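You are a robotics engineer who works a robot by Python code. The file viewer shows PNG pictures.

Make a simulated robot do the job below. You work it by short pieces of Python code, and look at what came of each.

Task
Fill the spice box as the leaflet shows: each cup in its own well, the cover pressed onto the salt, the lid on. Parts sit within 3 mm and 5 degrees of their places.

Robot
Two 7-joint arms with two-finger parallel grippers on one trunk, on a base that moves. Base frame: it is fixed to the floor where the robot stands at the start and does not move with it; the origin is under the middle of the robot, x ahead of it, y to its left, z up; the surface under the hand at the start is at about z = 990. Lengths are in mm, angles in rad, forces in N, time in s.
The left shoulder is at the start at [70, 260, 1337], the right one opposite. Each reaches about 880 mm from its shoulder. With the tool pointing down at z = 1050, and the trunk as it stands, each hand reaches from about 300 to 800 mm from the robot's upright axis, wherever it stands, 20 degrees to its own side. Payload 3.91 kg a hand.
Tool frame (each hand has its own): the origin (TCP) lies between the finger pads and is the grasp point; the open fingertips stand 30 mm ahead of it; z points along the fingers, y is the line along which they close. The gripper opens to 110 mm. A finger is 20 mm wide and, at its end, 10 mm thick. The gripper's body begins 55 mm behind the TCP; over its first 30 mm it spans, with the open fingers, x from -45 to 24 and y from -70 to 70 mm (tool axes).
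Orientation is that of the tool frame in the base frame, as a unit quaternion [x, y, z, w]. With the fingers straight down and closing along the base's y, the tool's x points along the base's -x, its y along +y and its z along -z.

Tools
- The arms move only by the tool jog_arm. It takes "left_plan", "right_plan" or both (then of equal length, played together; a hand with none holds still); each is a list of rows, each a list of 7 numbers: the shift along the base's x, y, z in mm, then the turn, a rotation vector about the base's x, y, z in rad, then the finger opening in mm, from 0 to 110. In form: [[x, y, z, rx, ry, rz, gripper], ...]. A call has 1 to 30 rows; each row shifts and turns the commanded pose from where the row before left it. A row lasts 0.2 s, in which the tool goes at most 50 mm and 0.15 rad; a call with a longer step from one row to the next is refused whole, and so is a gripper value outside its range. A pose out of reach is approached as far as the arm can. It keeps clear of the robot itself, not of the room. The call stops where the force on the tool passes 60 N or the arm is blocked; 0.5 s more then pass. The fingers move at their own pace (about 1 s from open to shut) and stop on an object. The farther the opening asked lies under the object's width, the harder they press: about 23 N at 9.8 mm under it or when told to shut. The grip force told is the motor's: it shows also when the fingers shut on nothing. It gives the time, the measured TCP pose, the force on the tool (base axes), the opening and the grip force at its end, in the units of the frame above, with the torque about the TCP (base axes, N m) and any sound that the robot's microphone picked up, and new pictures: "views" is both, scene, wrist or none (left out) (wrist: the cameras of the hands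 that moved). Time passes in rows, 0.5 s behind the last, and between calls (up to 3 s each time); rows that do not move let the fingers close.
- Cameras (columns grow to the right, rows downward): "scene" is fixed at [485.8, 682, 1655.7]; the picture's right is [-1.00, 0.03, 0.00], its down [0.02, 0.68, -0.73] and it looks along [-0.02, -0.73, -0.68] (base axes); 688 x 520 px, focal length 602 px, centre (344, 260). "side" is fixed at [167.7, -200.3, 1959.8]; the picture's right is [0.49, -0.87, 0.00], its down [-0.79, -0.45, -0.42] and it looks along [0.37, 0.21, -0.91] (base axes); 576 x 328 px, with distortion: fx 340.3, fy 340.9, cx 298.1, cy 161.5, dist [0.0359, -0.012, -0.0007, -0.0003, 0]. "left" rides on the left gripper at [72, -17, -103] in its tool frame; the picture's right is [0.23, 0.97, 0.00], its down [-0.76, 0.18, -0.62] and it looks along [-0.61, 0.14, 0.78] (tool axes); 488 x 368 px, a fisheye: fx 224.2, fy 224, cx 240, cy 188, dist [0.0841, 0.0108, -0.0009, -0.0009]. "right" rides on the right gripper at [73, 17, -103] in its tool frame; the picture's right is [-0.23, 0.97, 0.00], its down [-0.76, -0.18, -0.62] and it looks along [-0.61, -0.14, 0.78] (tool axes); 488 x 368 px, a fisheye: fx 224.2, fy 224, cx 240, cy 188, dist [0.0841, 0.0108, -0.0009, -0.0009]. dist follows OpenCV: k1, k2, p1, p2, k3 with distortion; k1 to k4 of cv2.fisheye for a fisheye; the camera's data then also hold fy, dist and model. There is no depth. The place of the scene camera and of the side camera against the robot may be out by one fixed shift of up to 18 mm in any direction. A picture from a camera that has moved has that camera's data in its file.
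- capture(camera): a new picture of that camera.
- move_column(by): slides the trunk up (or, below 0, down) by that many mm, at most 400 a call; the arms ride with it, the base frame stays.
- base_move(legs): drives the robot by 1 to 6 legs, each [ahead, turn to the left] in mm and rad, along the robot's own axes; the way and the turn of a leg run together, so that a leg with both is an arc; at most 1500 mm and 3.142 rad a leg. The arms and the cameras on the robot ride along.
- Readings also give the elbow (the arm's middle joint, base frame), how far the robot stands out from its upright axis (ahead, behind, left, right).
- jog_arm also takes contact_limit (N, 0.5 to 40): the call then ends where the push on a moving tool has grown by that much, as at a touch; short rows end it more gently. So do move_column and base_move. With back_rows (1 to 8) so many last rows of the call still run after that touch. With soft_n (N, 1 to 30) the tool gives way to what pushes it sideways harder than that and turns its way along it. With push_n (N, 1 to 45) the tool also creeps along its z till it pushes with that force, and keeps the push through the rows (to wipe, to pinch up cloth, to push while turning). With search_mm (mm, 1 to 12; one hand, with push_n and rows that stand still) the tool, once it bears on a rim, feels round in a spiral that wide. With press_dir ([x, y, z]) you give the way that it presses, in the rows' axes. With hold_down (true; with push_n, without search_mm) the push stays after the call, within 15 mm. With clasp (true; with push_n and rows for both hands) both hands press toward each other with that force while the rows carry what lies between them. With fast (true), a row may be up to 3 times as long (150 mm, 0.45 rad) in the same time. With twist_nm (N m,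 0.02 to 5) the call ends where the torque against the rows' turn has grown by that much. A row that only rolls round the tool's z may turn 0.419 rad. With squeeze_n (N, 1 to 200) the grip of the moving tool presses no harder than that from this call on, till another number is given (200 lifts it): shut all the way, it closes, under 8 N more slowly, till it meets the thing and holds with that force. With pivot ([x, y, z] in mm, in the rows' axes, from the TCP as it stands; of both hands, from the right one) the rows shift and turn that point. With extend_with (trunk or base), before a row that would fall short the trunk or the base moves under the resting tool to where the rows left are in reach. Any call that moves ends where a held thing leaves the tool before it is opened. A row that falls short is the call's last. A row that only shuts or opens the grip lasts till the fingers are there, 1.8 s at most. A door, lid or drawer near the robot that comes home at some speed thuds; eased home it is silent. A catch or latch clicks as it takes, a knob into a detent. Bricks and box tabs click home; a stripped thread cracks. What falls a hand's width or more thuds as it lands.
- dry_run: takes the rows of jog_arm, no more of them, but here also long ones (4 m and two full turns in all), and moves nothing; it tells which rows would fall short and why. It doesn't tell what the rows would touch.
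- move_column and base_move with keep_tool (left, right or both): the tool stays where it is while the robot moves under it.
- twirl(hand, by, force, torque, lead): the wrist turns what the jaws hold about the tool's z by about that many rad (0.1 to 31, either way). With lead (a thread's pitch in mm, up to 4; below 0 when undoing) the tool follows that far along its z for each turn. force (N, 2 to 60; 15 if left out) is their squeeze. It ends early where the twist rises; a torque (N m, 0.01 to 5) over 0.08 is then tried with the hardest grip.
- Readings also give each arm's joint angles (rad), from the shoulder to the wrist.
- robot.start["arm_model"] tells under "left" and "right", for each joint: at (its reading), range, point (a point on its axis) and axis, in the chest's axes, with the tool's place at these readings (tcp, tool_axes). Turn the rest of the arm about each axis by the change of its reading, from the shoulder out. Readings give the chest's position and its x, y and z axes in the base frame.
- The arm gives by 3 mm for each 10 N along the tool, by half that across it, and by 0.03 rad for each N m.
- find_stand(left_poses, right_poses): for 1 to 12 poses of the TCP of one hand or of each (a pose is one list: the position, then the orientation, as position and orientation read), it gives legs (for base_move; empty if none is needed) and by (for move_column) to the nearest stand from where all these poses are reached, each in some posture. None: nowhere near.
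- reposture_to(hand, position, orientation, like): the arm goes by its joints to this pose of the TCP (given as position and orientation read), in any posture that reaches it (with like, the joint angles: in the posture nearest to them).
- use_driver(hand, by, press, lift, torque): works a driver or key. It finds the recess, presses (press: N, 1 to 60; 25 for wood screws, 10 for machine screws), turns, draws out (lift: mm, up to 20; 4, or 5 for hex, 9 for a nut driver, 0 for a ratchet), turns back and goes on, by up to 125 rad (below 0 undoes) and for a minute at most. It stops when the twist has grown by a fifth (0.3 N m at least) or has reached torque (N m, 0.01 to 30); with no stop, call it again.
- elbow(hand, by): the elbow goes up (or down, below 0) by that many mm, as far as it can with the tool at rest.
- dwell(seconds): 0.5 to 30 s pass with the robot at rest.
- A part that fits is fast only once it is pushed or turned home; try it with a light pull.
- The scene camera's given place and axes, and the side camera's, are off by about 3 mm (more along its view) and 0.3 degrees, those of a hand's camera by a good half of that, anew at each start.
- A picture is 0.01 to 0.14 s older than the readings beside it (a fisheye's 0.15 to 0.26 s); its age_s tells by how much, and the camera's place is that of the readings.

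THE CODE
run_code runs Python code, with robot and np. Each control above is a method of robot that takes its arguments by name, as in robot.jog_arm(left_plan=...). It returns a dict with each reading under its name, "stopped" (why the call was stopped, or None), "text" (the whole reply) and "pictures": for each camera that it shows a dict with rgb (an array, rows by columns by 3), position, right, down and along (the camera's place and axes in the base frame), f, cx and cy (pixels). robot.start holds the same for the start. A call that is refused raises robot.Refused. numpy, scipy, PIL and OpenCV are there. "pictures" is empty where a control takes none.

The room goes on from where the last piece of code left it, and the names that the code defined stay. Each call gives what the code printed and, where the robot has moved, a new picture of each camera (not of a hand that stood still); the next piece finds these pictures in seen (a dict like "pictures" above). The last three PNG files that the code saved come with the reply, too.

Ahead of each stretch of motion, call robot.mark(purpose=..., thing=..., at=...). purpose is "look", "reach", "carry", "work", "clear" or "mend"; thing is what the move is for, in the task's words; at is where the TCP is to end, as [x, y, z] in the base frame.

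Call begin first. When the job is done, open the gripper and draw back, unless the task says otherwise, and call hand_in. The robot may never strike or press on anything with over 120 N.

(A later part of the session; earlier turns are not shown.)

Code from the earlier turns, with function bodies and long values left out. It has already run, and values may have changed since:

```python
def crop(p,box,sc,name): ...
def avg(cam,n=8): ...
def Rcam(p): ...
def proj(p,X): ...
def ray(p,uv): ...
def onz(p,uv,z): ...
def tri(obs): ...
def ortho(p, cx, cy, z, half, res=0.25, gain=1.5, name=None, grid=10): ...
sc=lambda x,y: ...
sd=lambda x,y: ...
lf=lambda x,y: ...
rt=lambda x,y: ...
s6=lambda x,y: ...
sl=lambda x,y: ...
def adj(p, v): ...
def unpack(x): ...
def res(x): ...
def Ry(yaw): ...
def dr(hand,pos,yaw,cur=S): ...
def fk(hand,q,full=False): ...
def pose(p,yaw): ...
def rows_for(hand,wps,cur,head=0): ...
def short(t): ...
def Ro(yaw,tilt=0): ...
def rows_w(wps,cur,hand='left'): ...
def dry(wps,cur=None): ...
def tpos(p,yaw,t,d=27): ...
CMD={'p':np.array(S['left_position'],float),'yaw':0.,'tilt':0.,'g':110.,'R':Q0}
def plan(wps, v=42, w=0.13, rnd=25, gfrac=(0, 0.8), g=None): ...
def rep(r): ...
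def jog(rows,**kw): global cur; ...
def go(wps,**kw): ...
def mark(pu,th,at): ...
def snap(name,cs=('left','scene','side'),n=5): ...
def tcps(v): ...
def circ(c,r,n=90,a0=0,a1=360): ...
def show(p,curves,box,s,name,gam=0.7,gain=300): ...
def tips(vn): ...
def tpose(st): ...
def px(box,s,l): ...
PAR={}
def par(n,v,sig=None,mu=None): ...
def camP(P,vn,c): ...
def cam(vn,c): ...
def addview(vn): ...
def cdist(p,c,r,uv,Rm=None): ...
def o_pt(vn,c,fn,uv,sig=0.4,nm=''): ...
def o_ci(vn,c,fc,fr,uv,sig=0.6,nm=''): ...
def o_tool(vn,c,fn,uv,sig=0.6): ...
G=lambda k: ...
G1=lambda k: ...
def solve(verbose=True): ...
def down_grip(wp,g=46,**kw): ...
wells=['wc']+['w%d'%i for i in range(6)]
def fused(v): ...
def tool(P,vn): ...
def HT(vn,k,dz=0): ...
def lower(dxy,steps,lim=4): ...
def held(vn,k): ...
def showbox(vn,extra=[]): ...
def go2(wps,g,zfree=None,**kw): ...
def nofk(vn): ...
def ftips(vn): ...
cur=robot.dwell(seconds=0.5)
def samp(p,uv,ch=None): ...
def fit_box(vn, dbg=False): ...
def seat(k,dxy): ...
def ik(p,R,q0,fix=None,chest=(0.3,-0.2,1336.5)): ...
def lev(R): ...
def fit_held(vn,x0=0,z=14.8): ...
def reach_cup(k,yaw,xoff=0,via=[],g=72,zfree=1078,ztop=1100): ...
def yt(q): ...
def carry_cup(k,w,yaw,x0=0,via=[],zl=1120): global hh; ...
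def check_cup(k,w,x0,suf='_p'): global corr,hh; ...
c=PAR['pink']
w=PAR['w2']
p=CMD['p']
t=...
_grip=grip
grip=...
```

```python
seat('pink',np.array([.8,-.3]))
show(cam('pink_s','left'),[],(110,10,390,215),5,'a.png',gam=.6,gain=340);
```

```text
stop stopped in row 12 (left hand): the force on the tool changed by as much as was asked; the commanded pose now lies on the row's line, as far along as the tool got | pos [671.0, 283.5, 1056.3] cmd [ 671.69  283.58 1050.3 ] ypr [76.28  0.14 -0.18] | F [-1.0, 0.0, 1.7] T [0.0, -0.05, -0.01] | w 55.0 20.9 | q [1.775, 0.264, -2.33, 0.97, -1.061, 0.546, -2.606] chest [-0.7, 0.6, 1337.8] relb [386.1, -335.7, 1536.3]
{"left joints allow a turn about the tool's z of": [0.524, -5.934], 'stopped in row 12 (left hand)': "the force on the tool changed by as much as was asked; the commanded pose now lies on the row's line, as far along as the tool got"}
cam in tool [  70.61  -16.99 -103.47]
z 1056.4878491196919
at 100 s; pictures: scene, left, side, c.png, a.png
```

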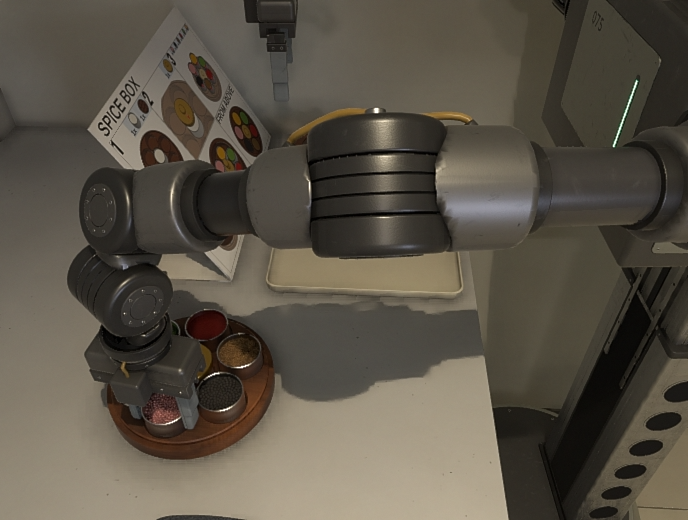

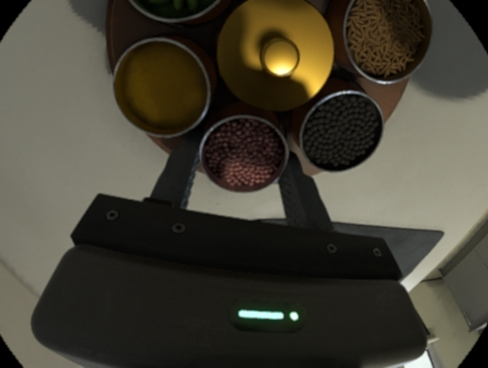

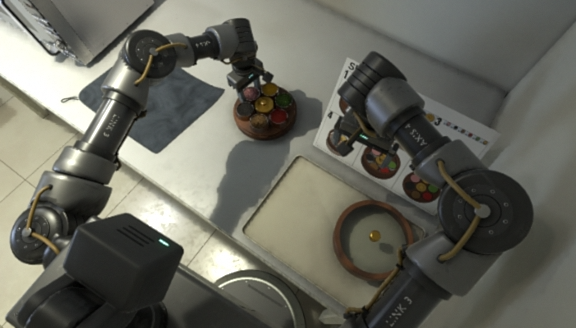

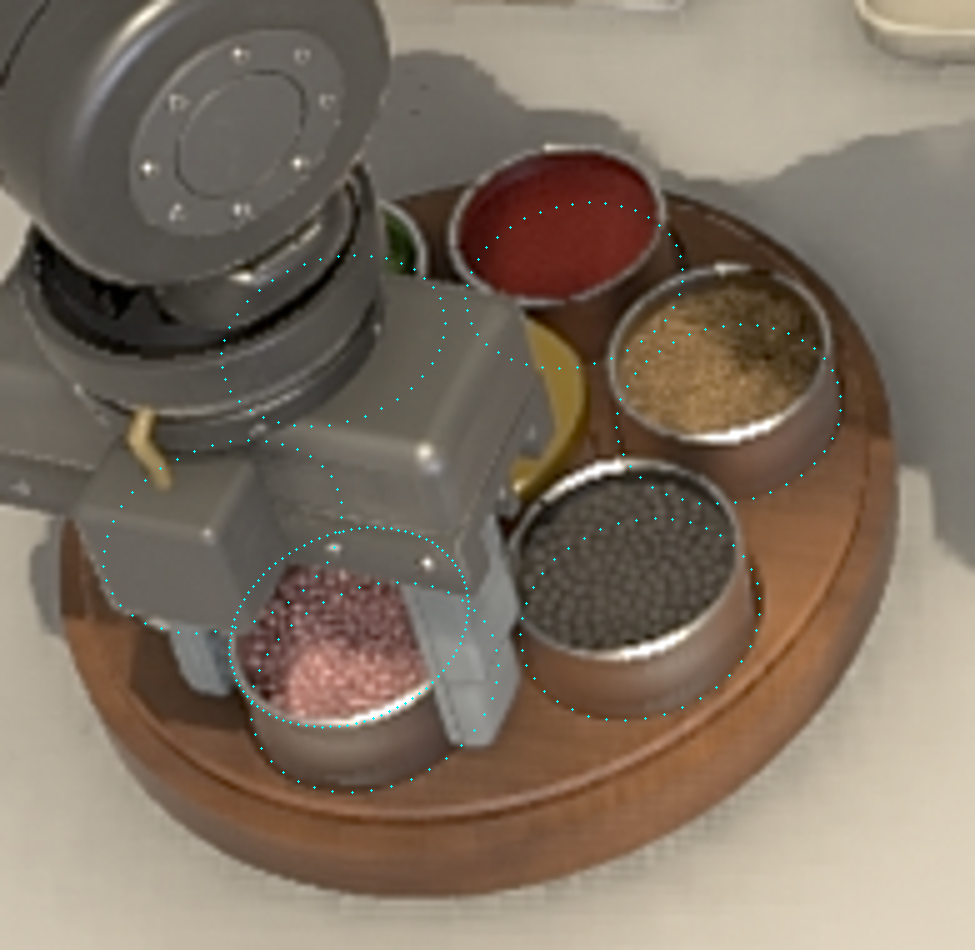

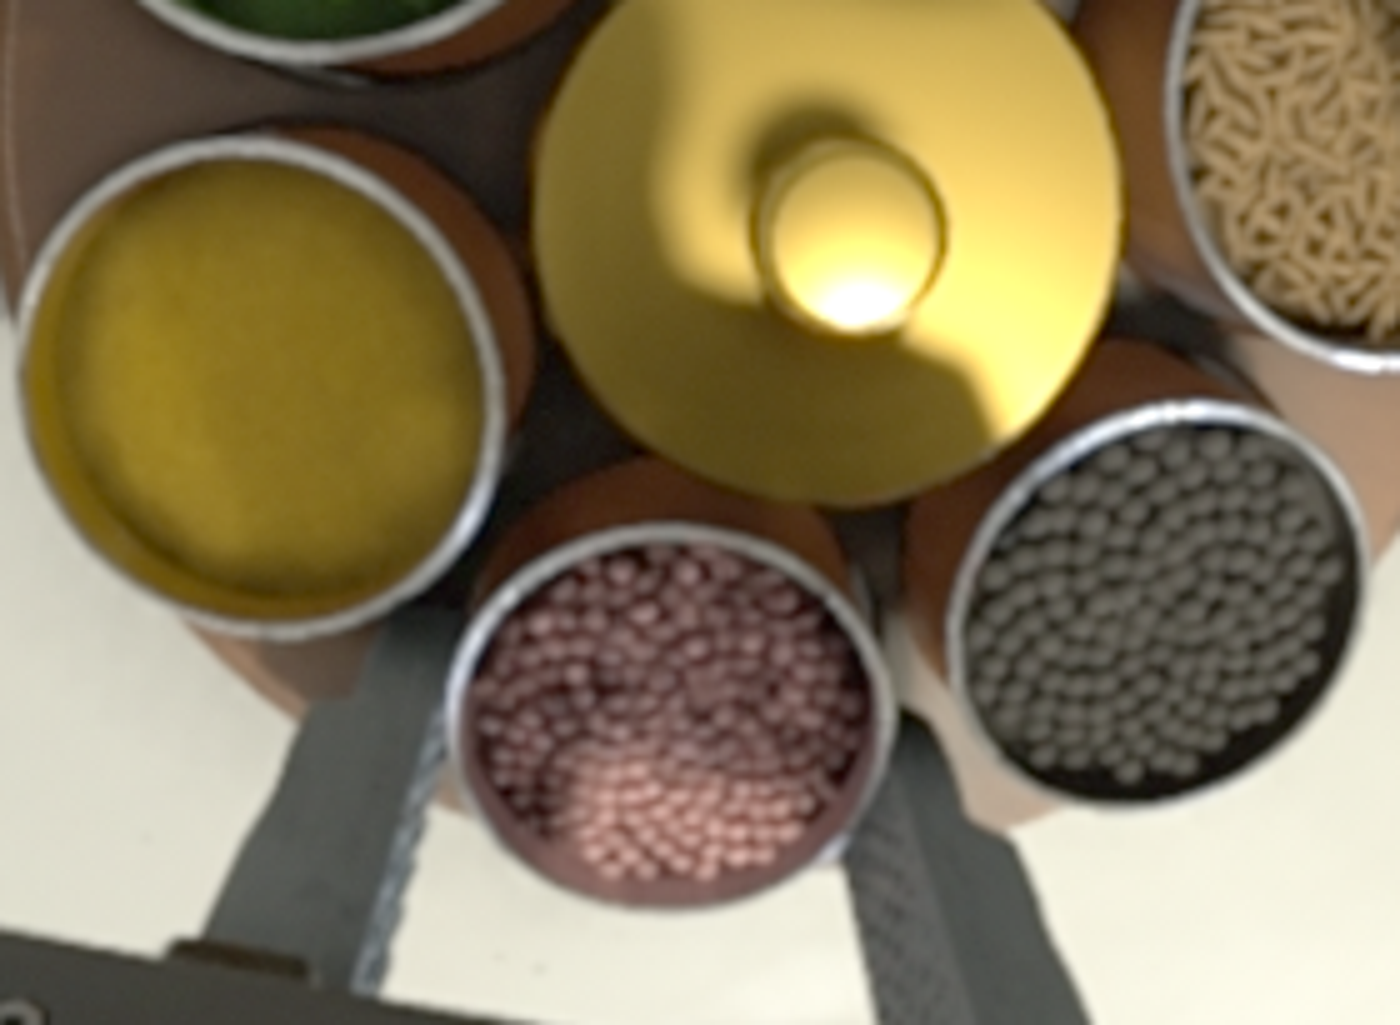

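```python
ly,lt=108,38;LY2=162
HK=np.array([-2,0,20.])
kg=np.array([436.5,-266.0,1059.5])-Ro(ly,lt).apply(HK);print(kg)
kb=np.array([653.8,216.9,1059.5+15])-Ro(LY2,lt).apply(HK);print(kb)
p=CMD['p']
wp=[(p[0],p[1],1103,76,0),(445,30,1112,104,32),(kg[0],kg[1]+25,kg[2]+32,ly,lt),(kg[0],kg[1],kg[2]+24,ly,lt)]
t=dry(wp+[(*kg,ly,lt),(kg[0],kg[1],kg[2]+36,ly,lt),(445,20,kg[2]+68,118,lt),(520,130,kg[2]+76,140,lt),(kb[0],kb[1],kg[2]+76,LY2,lt),(kb[0],kb[1],kb[2]-4,LY2,lt)],cur);print(t)
assert t.startswith('every')
mark('clear','pink cup',CMD['p'])
grip(61)
mark('reach','lid',kg)
go2([wp[0],wp[1],(kg[0],kg[1],kg[2]+26,ly,lt)],48,zfree=1080,rnd=[15,60])
v=snap('lid_h',n=8);addview('lid_h');tcps(v);nofk('lid_h')
L=PAR['lid'];ex=[circ(L,14,30),circ(L-[0,0,21],107,120),circ(L-[0,0,21],93,120),circ(L-[0,0,70],107,60)]
show(cam('lid_h','left'),ex,(60,0,420,260),4,'a.png');
show(cam('cov_h','scene'),ex,(285,110,415,215),10,'b.png');
show(cam('lid_h','scene'),[circ(np.r_[PAR[k][:2],1040.7],27.3,40) for k in wells[1:]]+[circ(np.r_[PAR['wc'][:2],1042],30,40)],(95,295,290,470),7,'c.png');
```

```text
[ 433.18 -255.79 1076.49]
[ 643.59  220.22 1091.49]
every row is in reach
stop None | pos [671.3, 283.5, 1056.0] cmd [ 671.69  283.58 1056.49] ypr [76.28  0.14 -0.18] | F [0.4, -0.3, -0.1] T [0.02, -0.03, -0.01] | w 60.7 0.1 | q [1.775, 0.264, -2.33, 0.97, -1.059, 0.548, -2.606] chest [-0.4, 0.7, 1337.8] relb [386.1, -335.7, 1536.3]
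{'left_mean force': [-0.09, 0.12, 0.63], 'right_mean force': [-0.05, -0.3, 0.09], "left joints allow a turn about the tool's z of": [0.524, -5.934]}
stop None | pos [431.9, -256.7, 1101.9] cmd [ 433.18 -255.79 1102.49] ypr [107.82  38.01   0.03] | F [0.1, 0.3, -0.5] T [0.01, 0.02, 0.0] | w 48.1 0.1 | q [1.613, -0.276, -1.707, 1.531, -0.845, -0.286, -1.096] chest [-0.6, 0.4, 1337.6] relb [386.1, -335.7, 1536.3]
{"left joints allow a turn about the tool's z of": [1.92, -4.538]}
cam in tool [  71.82  -18.25 -103.16]
read [ 431.9 -256.7 1101.9] cam [ 433.01 -256.09 1101.91] fk [ 431.02 -256.25 1101.74] cmd [ 433.18 -255.79 1102.49]
[ 229.  973.    1. -760.  179. -625. -609.  142.  780.]
at 105 s; pictures: scene, left, side, a.png, b.png, c.png
```

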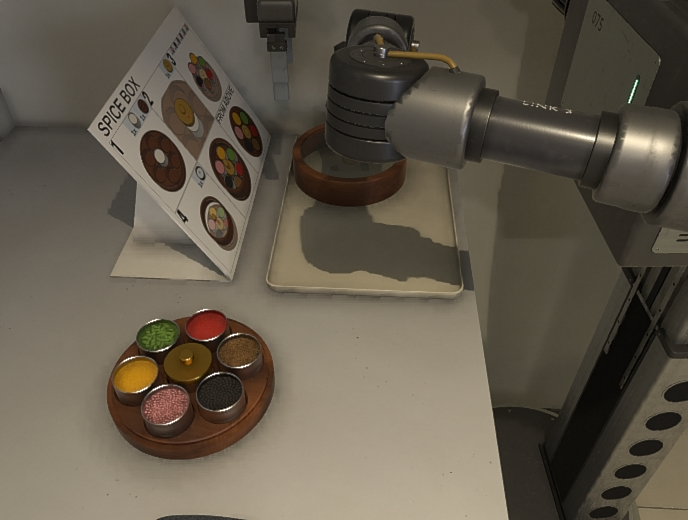

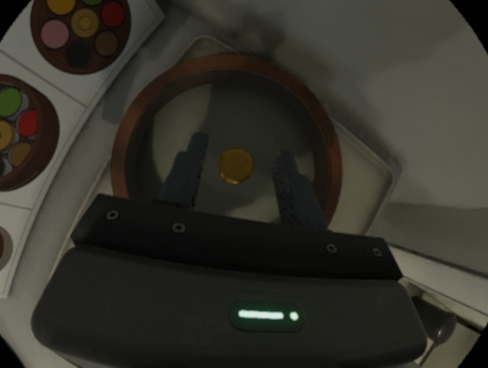

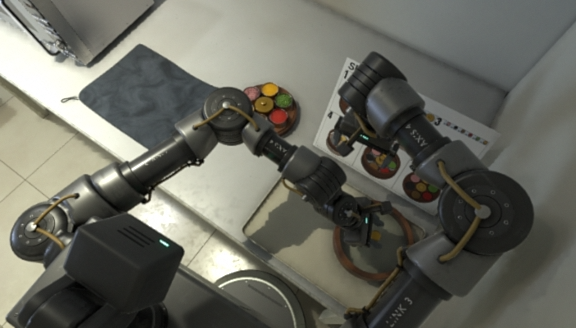

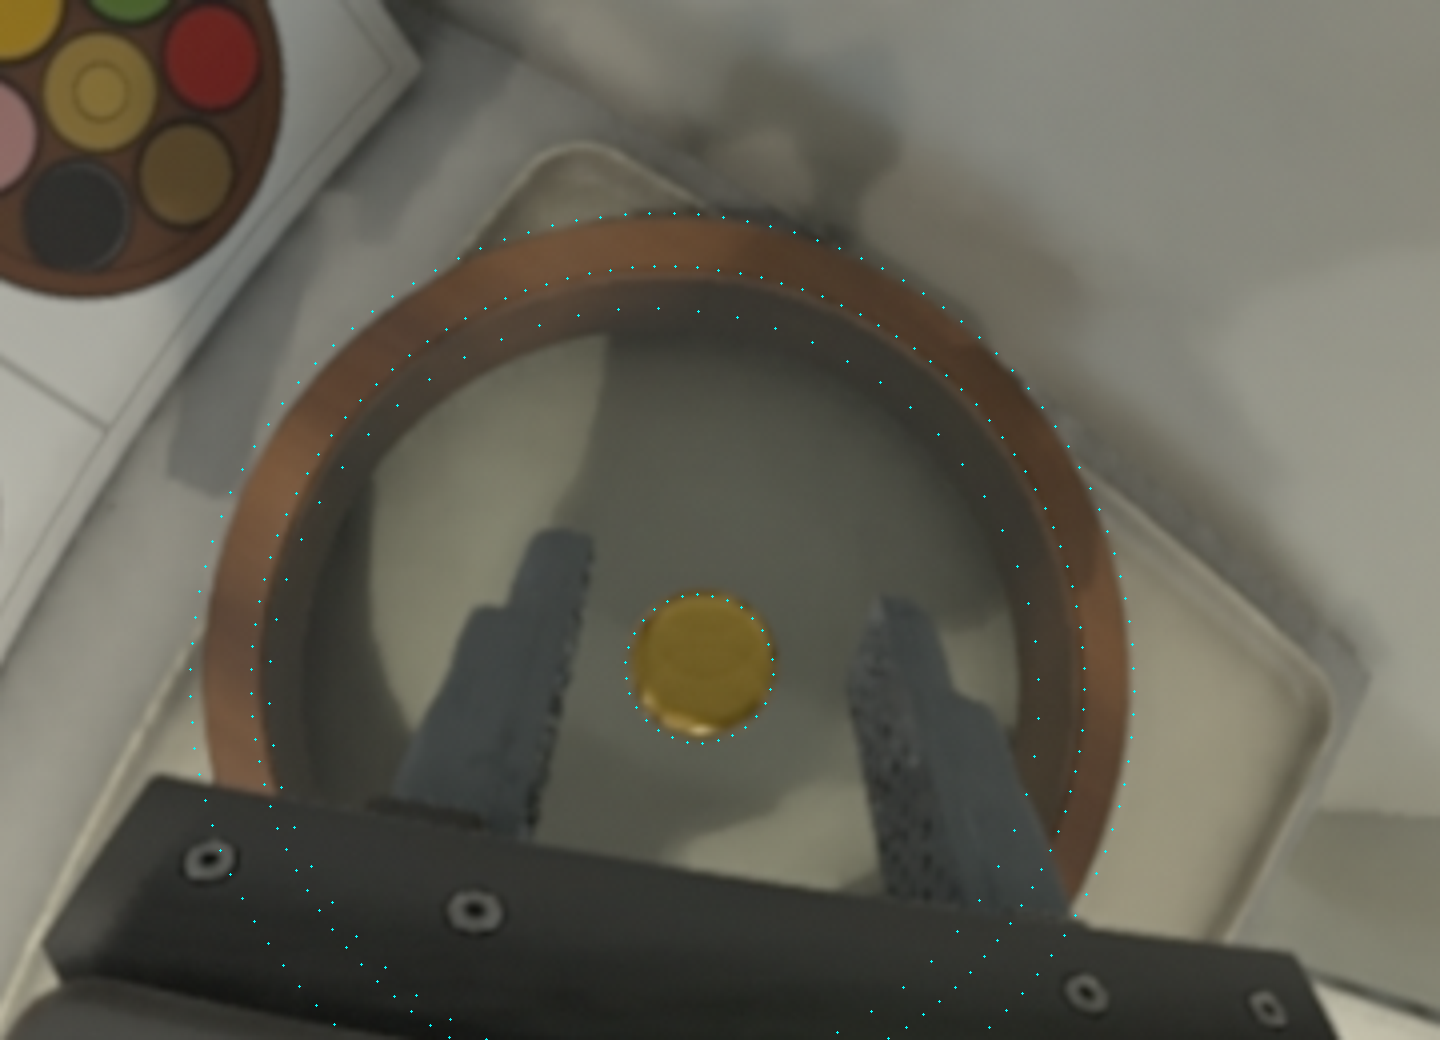

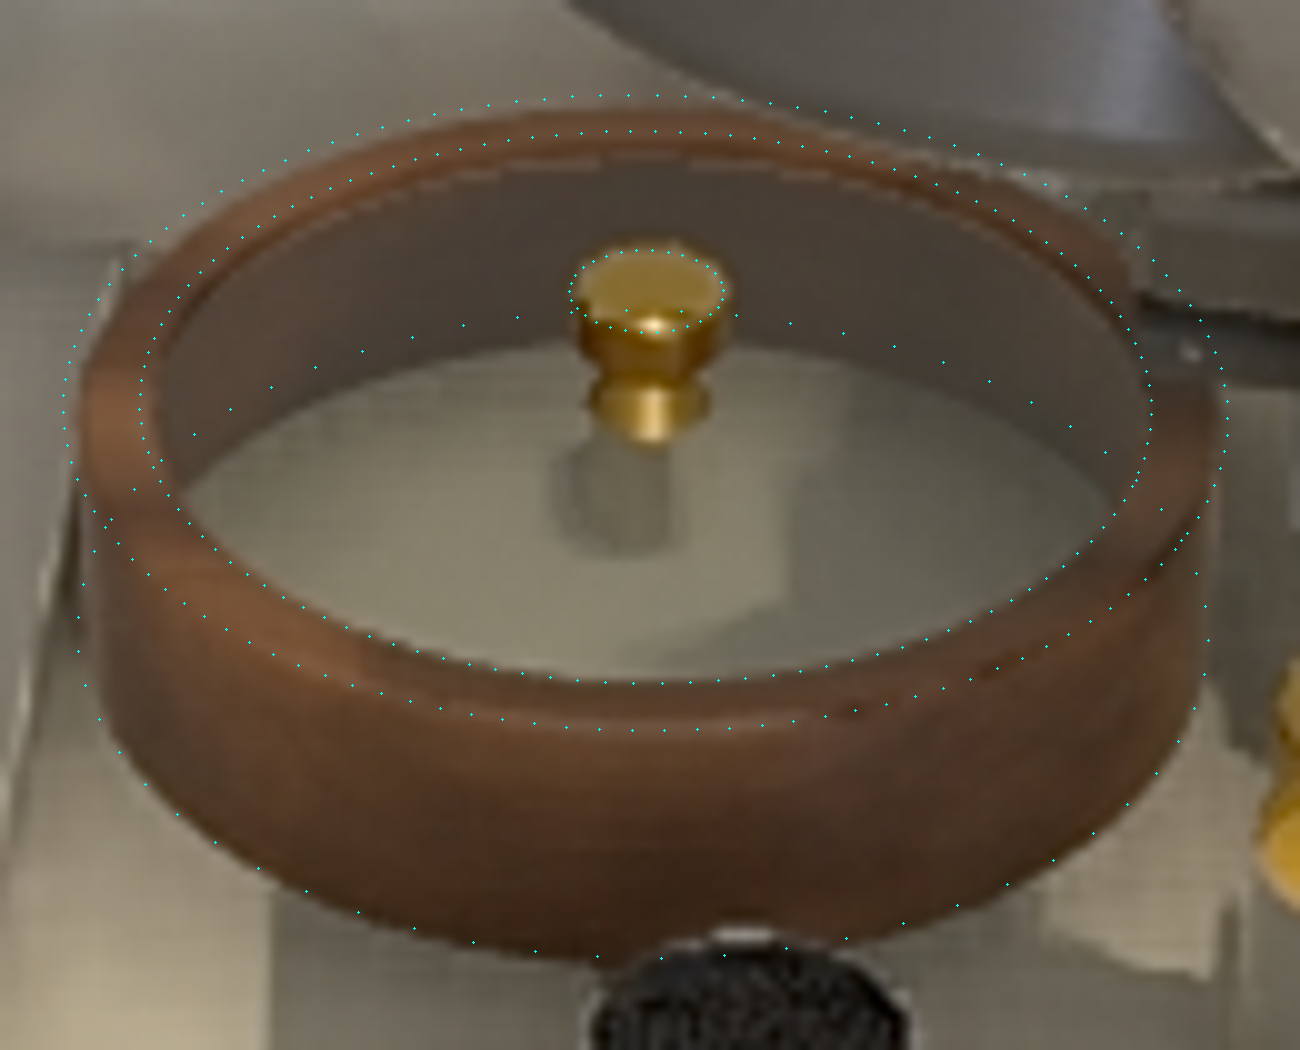

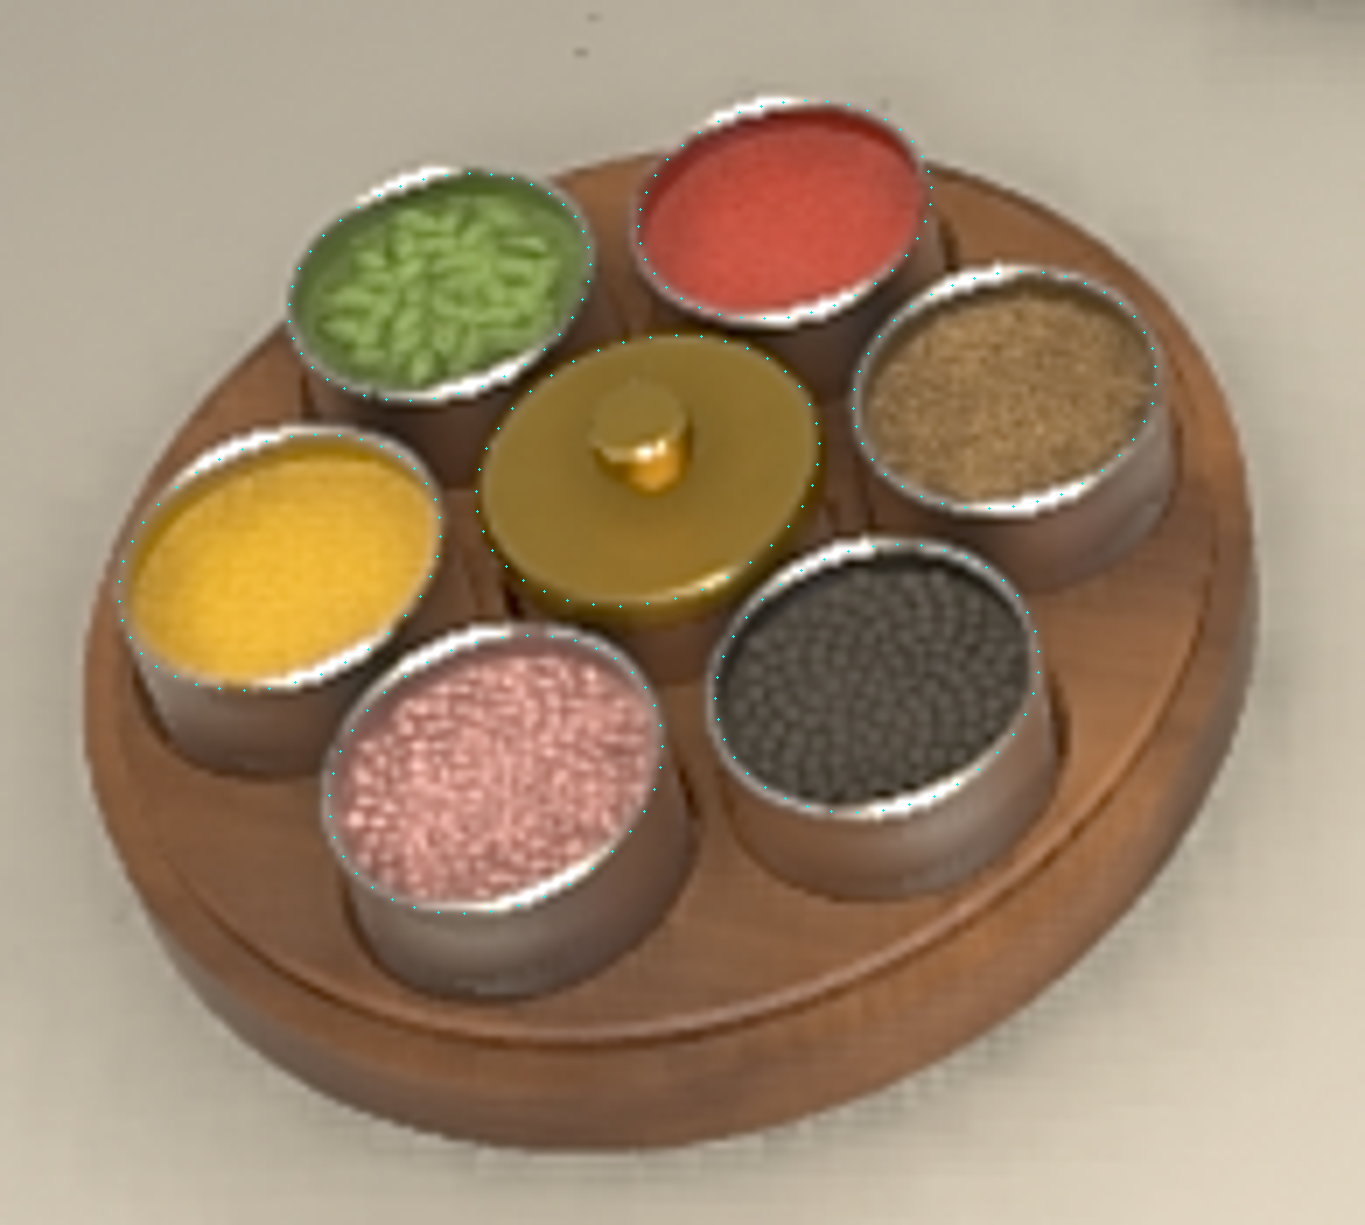

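```python
kg2=kg+[.75,.5,.3]
r=down_grip((*kg2,ly,lt),g=0)
v=snap('lid_g',n=6);addview('lid_g');tcps(v);nofk('lid_g')
assert 24<r['left_gripper_width']<31 and not r['stopped']
t,R=tool(PAR,'lid_g');TL=lt;HL=lev(R).T@(np.array([436.4,-266.2,1064.5])-t);print(HL)
def lidc(vn,h=None):
    t,R=tool(PAR,vn);R=lev(R);h=HL if h is None else h
    return [t+circ(h+[0,0,dz],r,n)@R.T for dz,r,n in((0,13.7,24),(22,105.5,90),(23,90.5,90),(70.5,105.5,60),(70.5,99.5,60))]
mark('carry','lid',kb)
go([(kg2[0],kg2[1],kg2[2]+30,ly,lt)],v=30)
v=snap('lid_u',n=6);addview('lid_u');tcps(v);nofk('lid_u')
show(cam('lid_g','left'),lidc('lid_g'),(60,0,420,260),3.5,'a.png');
show(cam('lid_u','left'),lidc('lid_u'),(60,0,420,260),3.5,'b.png');
show(cam('lid_u','scene'),lidc('lid_u'),(275,95,425,215),8,'c.png');
```

```text
stop None | pos [434.2, -256.1, 1076.2] cmd [ 433.93 -255.29 1076.79] ypr [107.85  37.92   0.11] | F [-0.6, 0.4, 0.7] T [0.01, -0.01, -0.02] | w 26.8 23.4 | q [1.564, -0.276, -1.747, 1.511, -0.803, -0.311, -1.136] chest [0.3, -0.2, 1338.4] relb [386.1, -335.7, 1536.3]
{'left_mean force': [-0.37, 0.09, 0.01], 'right_mean force': [0.01, -0.2, 0.06], "left joints allow a turn about the tool's z of": [2.094, -3.665]}
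cam in tool [  71.22  -15.99 -102.62]
read [ 434.2 -256.1 1076.2] cam [ 433.12 -256.04 1075.42] fk [ 433.5  -256.24 1076.63] cmd [ 433.93 -255.29 1076.79]
[ 228.  974.   -0. -763.  179. -622. -605.  142.  783.]
[10.46  0.57 11.38]
stop None | pos [434.0, -255.2, 1105.3] cmd [ 433.93 -255.29 1106.79] ypr [107.85  37.92   0.11] | F [-0.7, 0.1, -3.0] T [0.04, -0.02, 0.01] | w 26.8 23.0 | q [1.632, -0.274, -1.714, 1.534, -0.838, -0.271, -1.084] chest [-0.1, -0.2, 1338.4] relb [386.1, -335.7, 1536.3]
{"left joints allow a turn about the tool's z of": [2.094, -4.538]}
cam in tool [  72.51  -17.59 -101.74]
read [ 434.  -255.2 1105.3] cam [ 434.92 -256.14 1104.62] fk [ 433.24 -255.66 1106.78] cmd [ 433.93 -255.29 1106.79]
[ 228.  974.    0. -761.  178. -624. -608.  142.  781.]
at 108 s; pictures: scene, left, side, a.png, b.png, c.png
```

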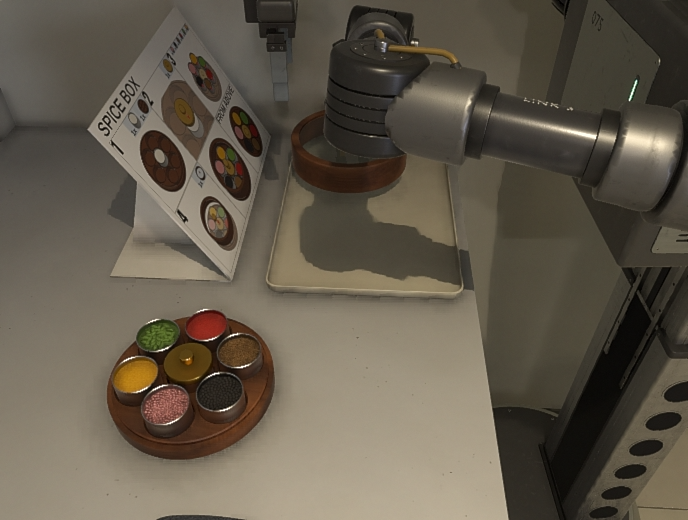

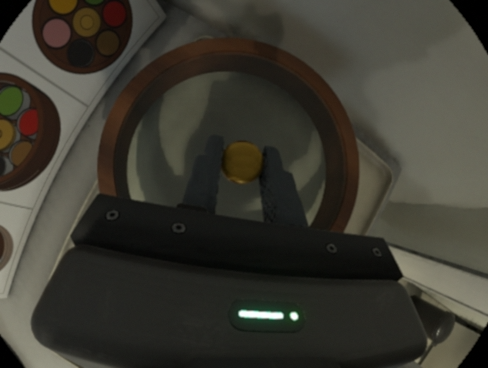

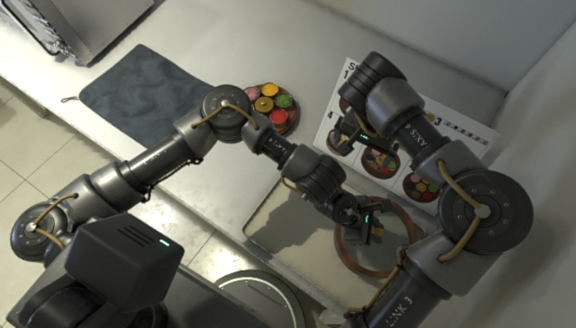

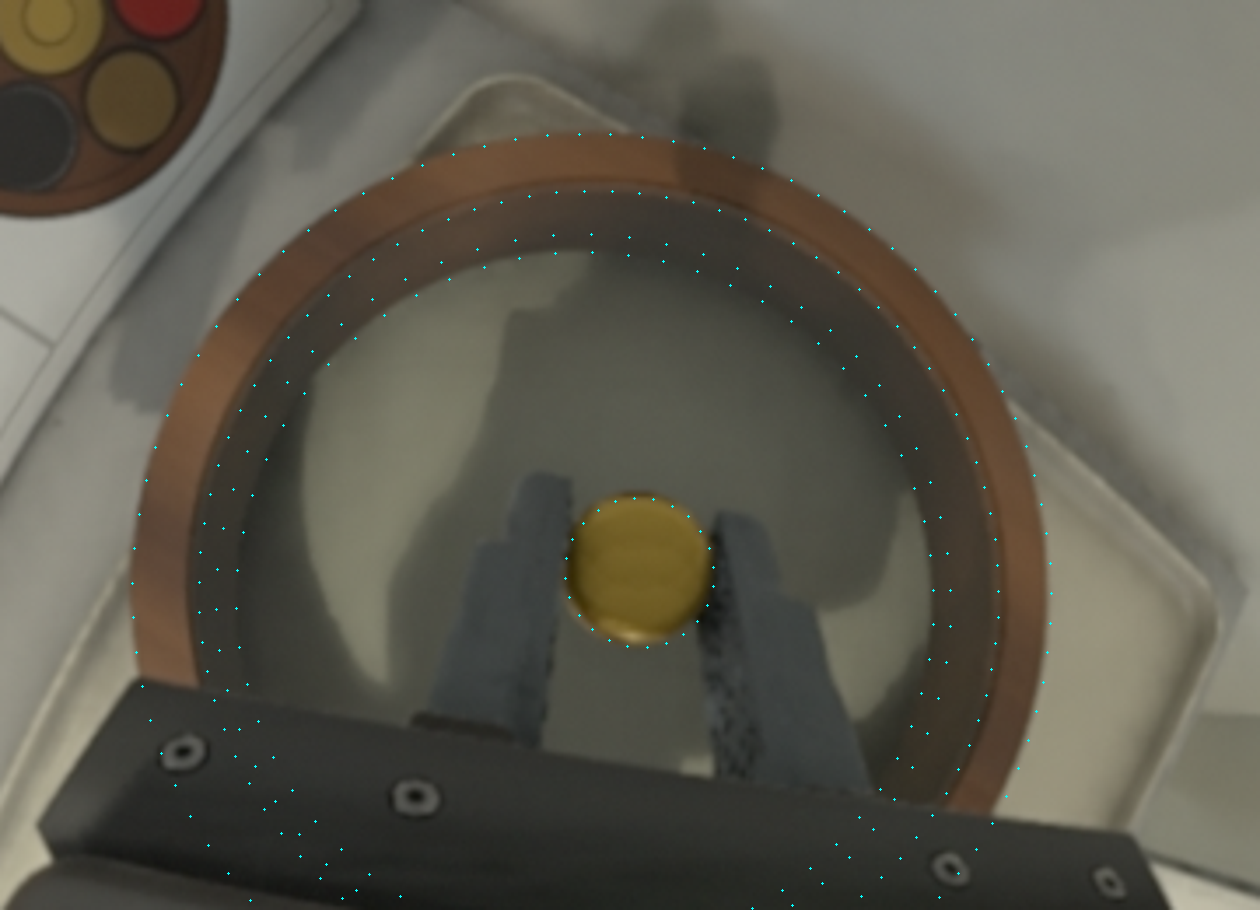

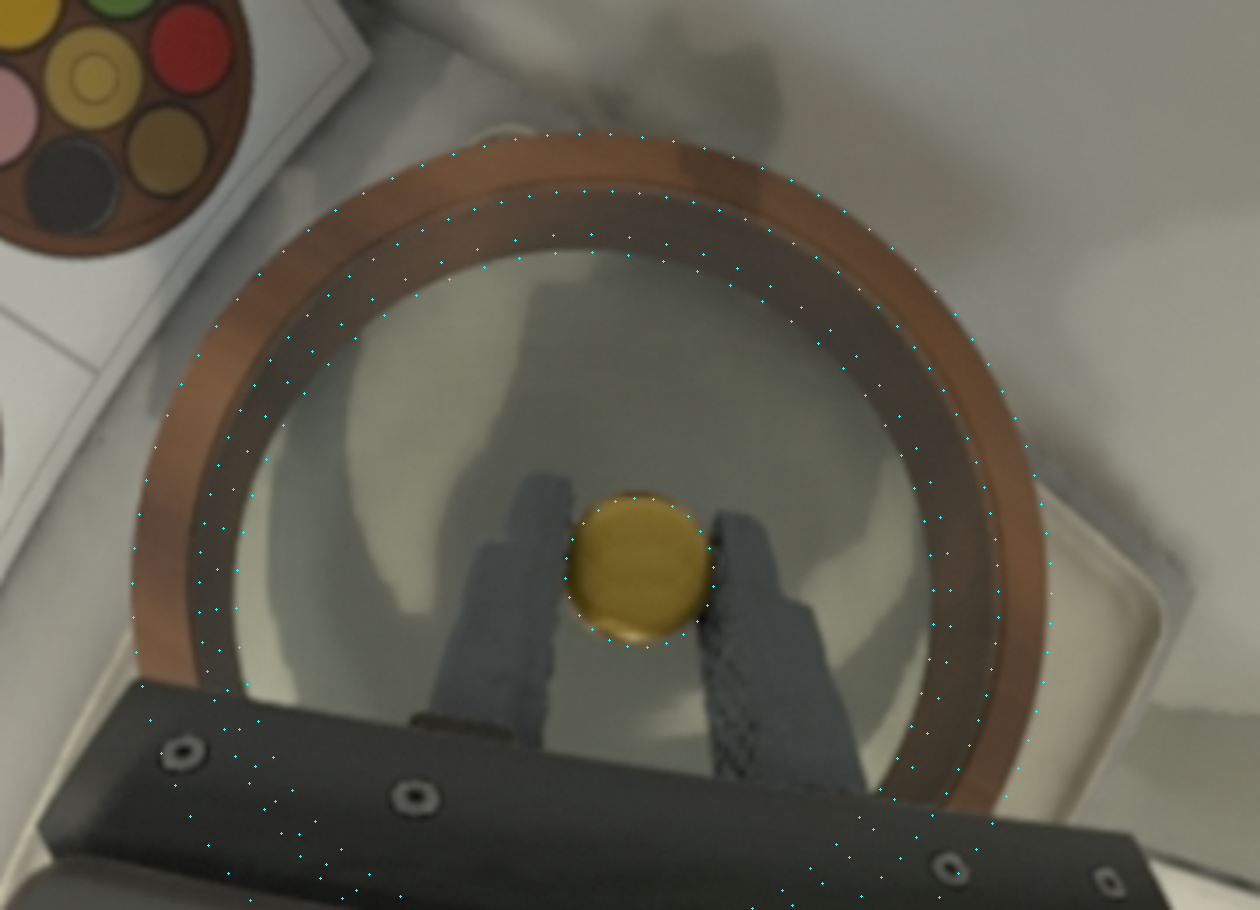

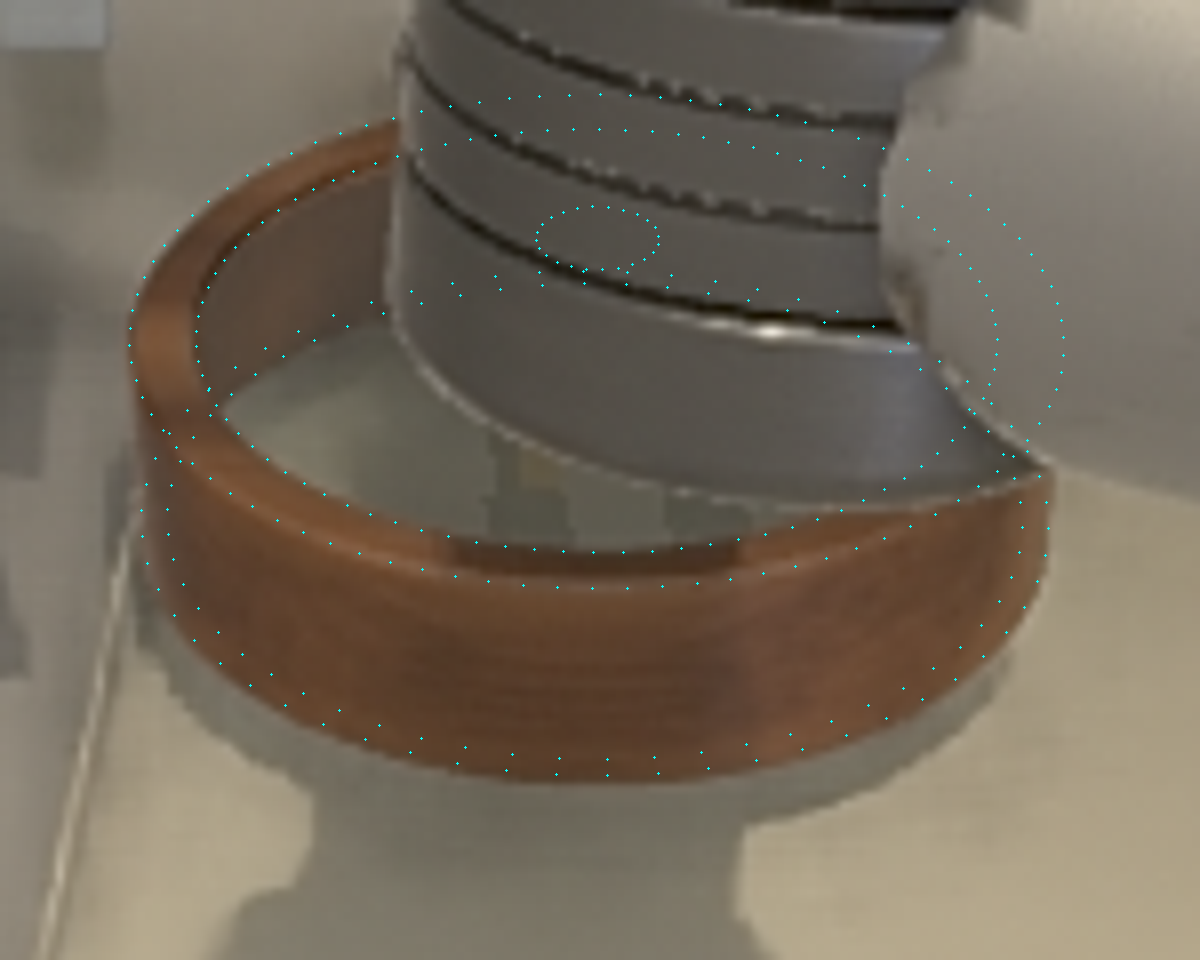

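```python
HL=np.array([10.8,0.1,11.4])
kb=np.r_[PAR['wc'][:2]-Ro(LY2).apply(HL)[:2]+[.2,-.2],1114];print(kb)
p=CMD['p']
mark('carry','lid',(kb[0],kb[1],1094))
go([(447,10,1144,118,lt),(520,130,1153,140,lt),(kb[0],kb[1],1153,LY2,lt),(*kb,LY2,lt)],v=32,w=.1,rnd=[60,60,14])
v=snap('lid_p',n=8);addview('lid_p');tcps(v);nofk('lid_p')
t,R=tool(PAR,'lid_p');print('lid bottom',t+lev(R)@(HL+[0,0,72]),PAR['wc'])
cupc=[circ(np.r_[PAR[k][:2],1040.7],27.3,30) for k in wells[1:]]
show(cam('lid_p','left'),lidc('lid_p')[:2]+lidc('lid_p')[4:]+cupc,(85,25,375,235),5,'a.png');
show(cam('lid_p','scene'),lidc('lid_p')[:4]+[circ(PAR['wc'],99,60)],(85,280,290,470),6.5,'b.png');
show(cam('lid_p','side'),lidc('lid_p')[:4],(220,60,312,150),11,'c.png');
```

```text
[ 643.79  220.11 1114.  ]
stop None | pos [645.7, 220.0, 1113.3] cmd [ 643.79  220.11 1114.  ] ypr [161.99  38.04  -0.  ] | F [0.1, 0.8, -3.3] T [0.02, 0.05, 0.01] | w 26.8 22.8 | q [1.677, 0.688, -1.775, 1.794, -0.927, -0.407, -0.874] chest [0.1, 0.3, 1338.9] relb [386.0, -331.8, 1535.8]
{"left joints allow a turn about the tool's z of": [2.269, -4.014]}
cam in tool [  70.87  -17.68 -102.63]
read [ 645.7  220.  1113.3] cam [ 645.29  220.84 1112.31] fk [ 644.21  220.18 1114.55] cmd [ 643.79  220.11 1114.  ]
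[ 228.  974.   -0. -761.  178. -624. -608.  142.  781.]
lid bottom [ 655.84  216.89 1029.51] [ 653.83  216.87 1015.79]
at 113 s; pictures: scene, left, side, a.png, b.png, c.png
```

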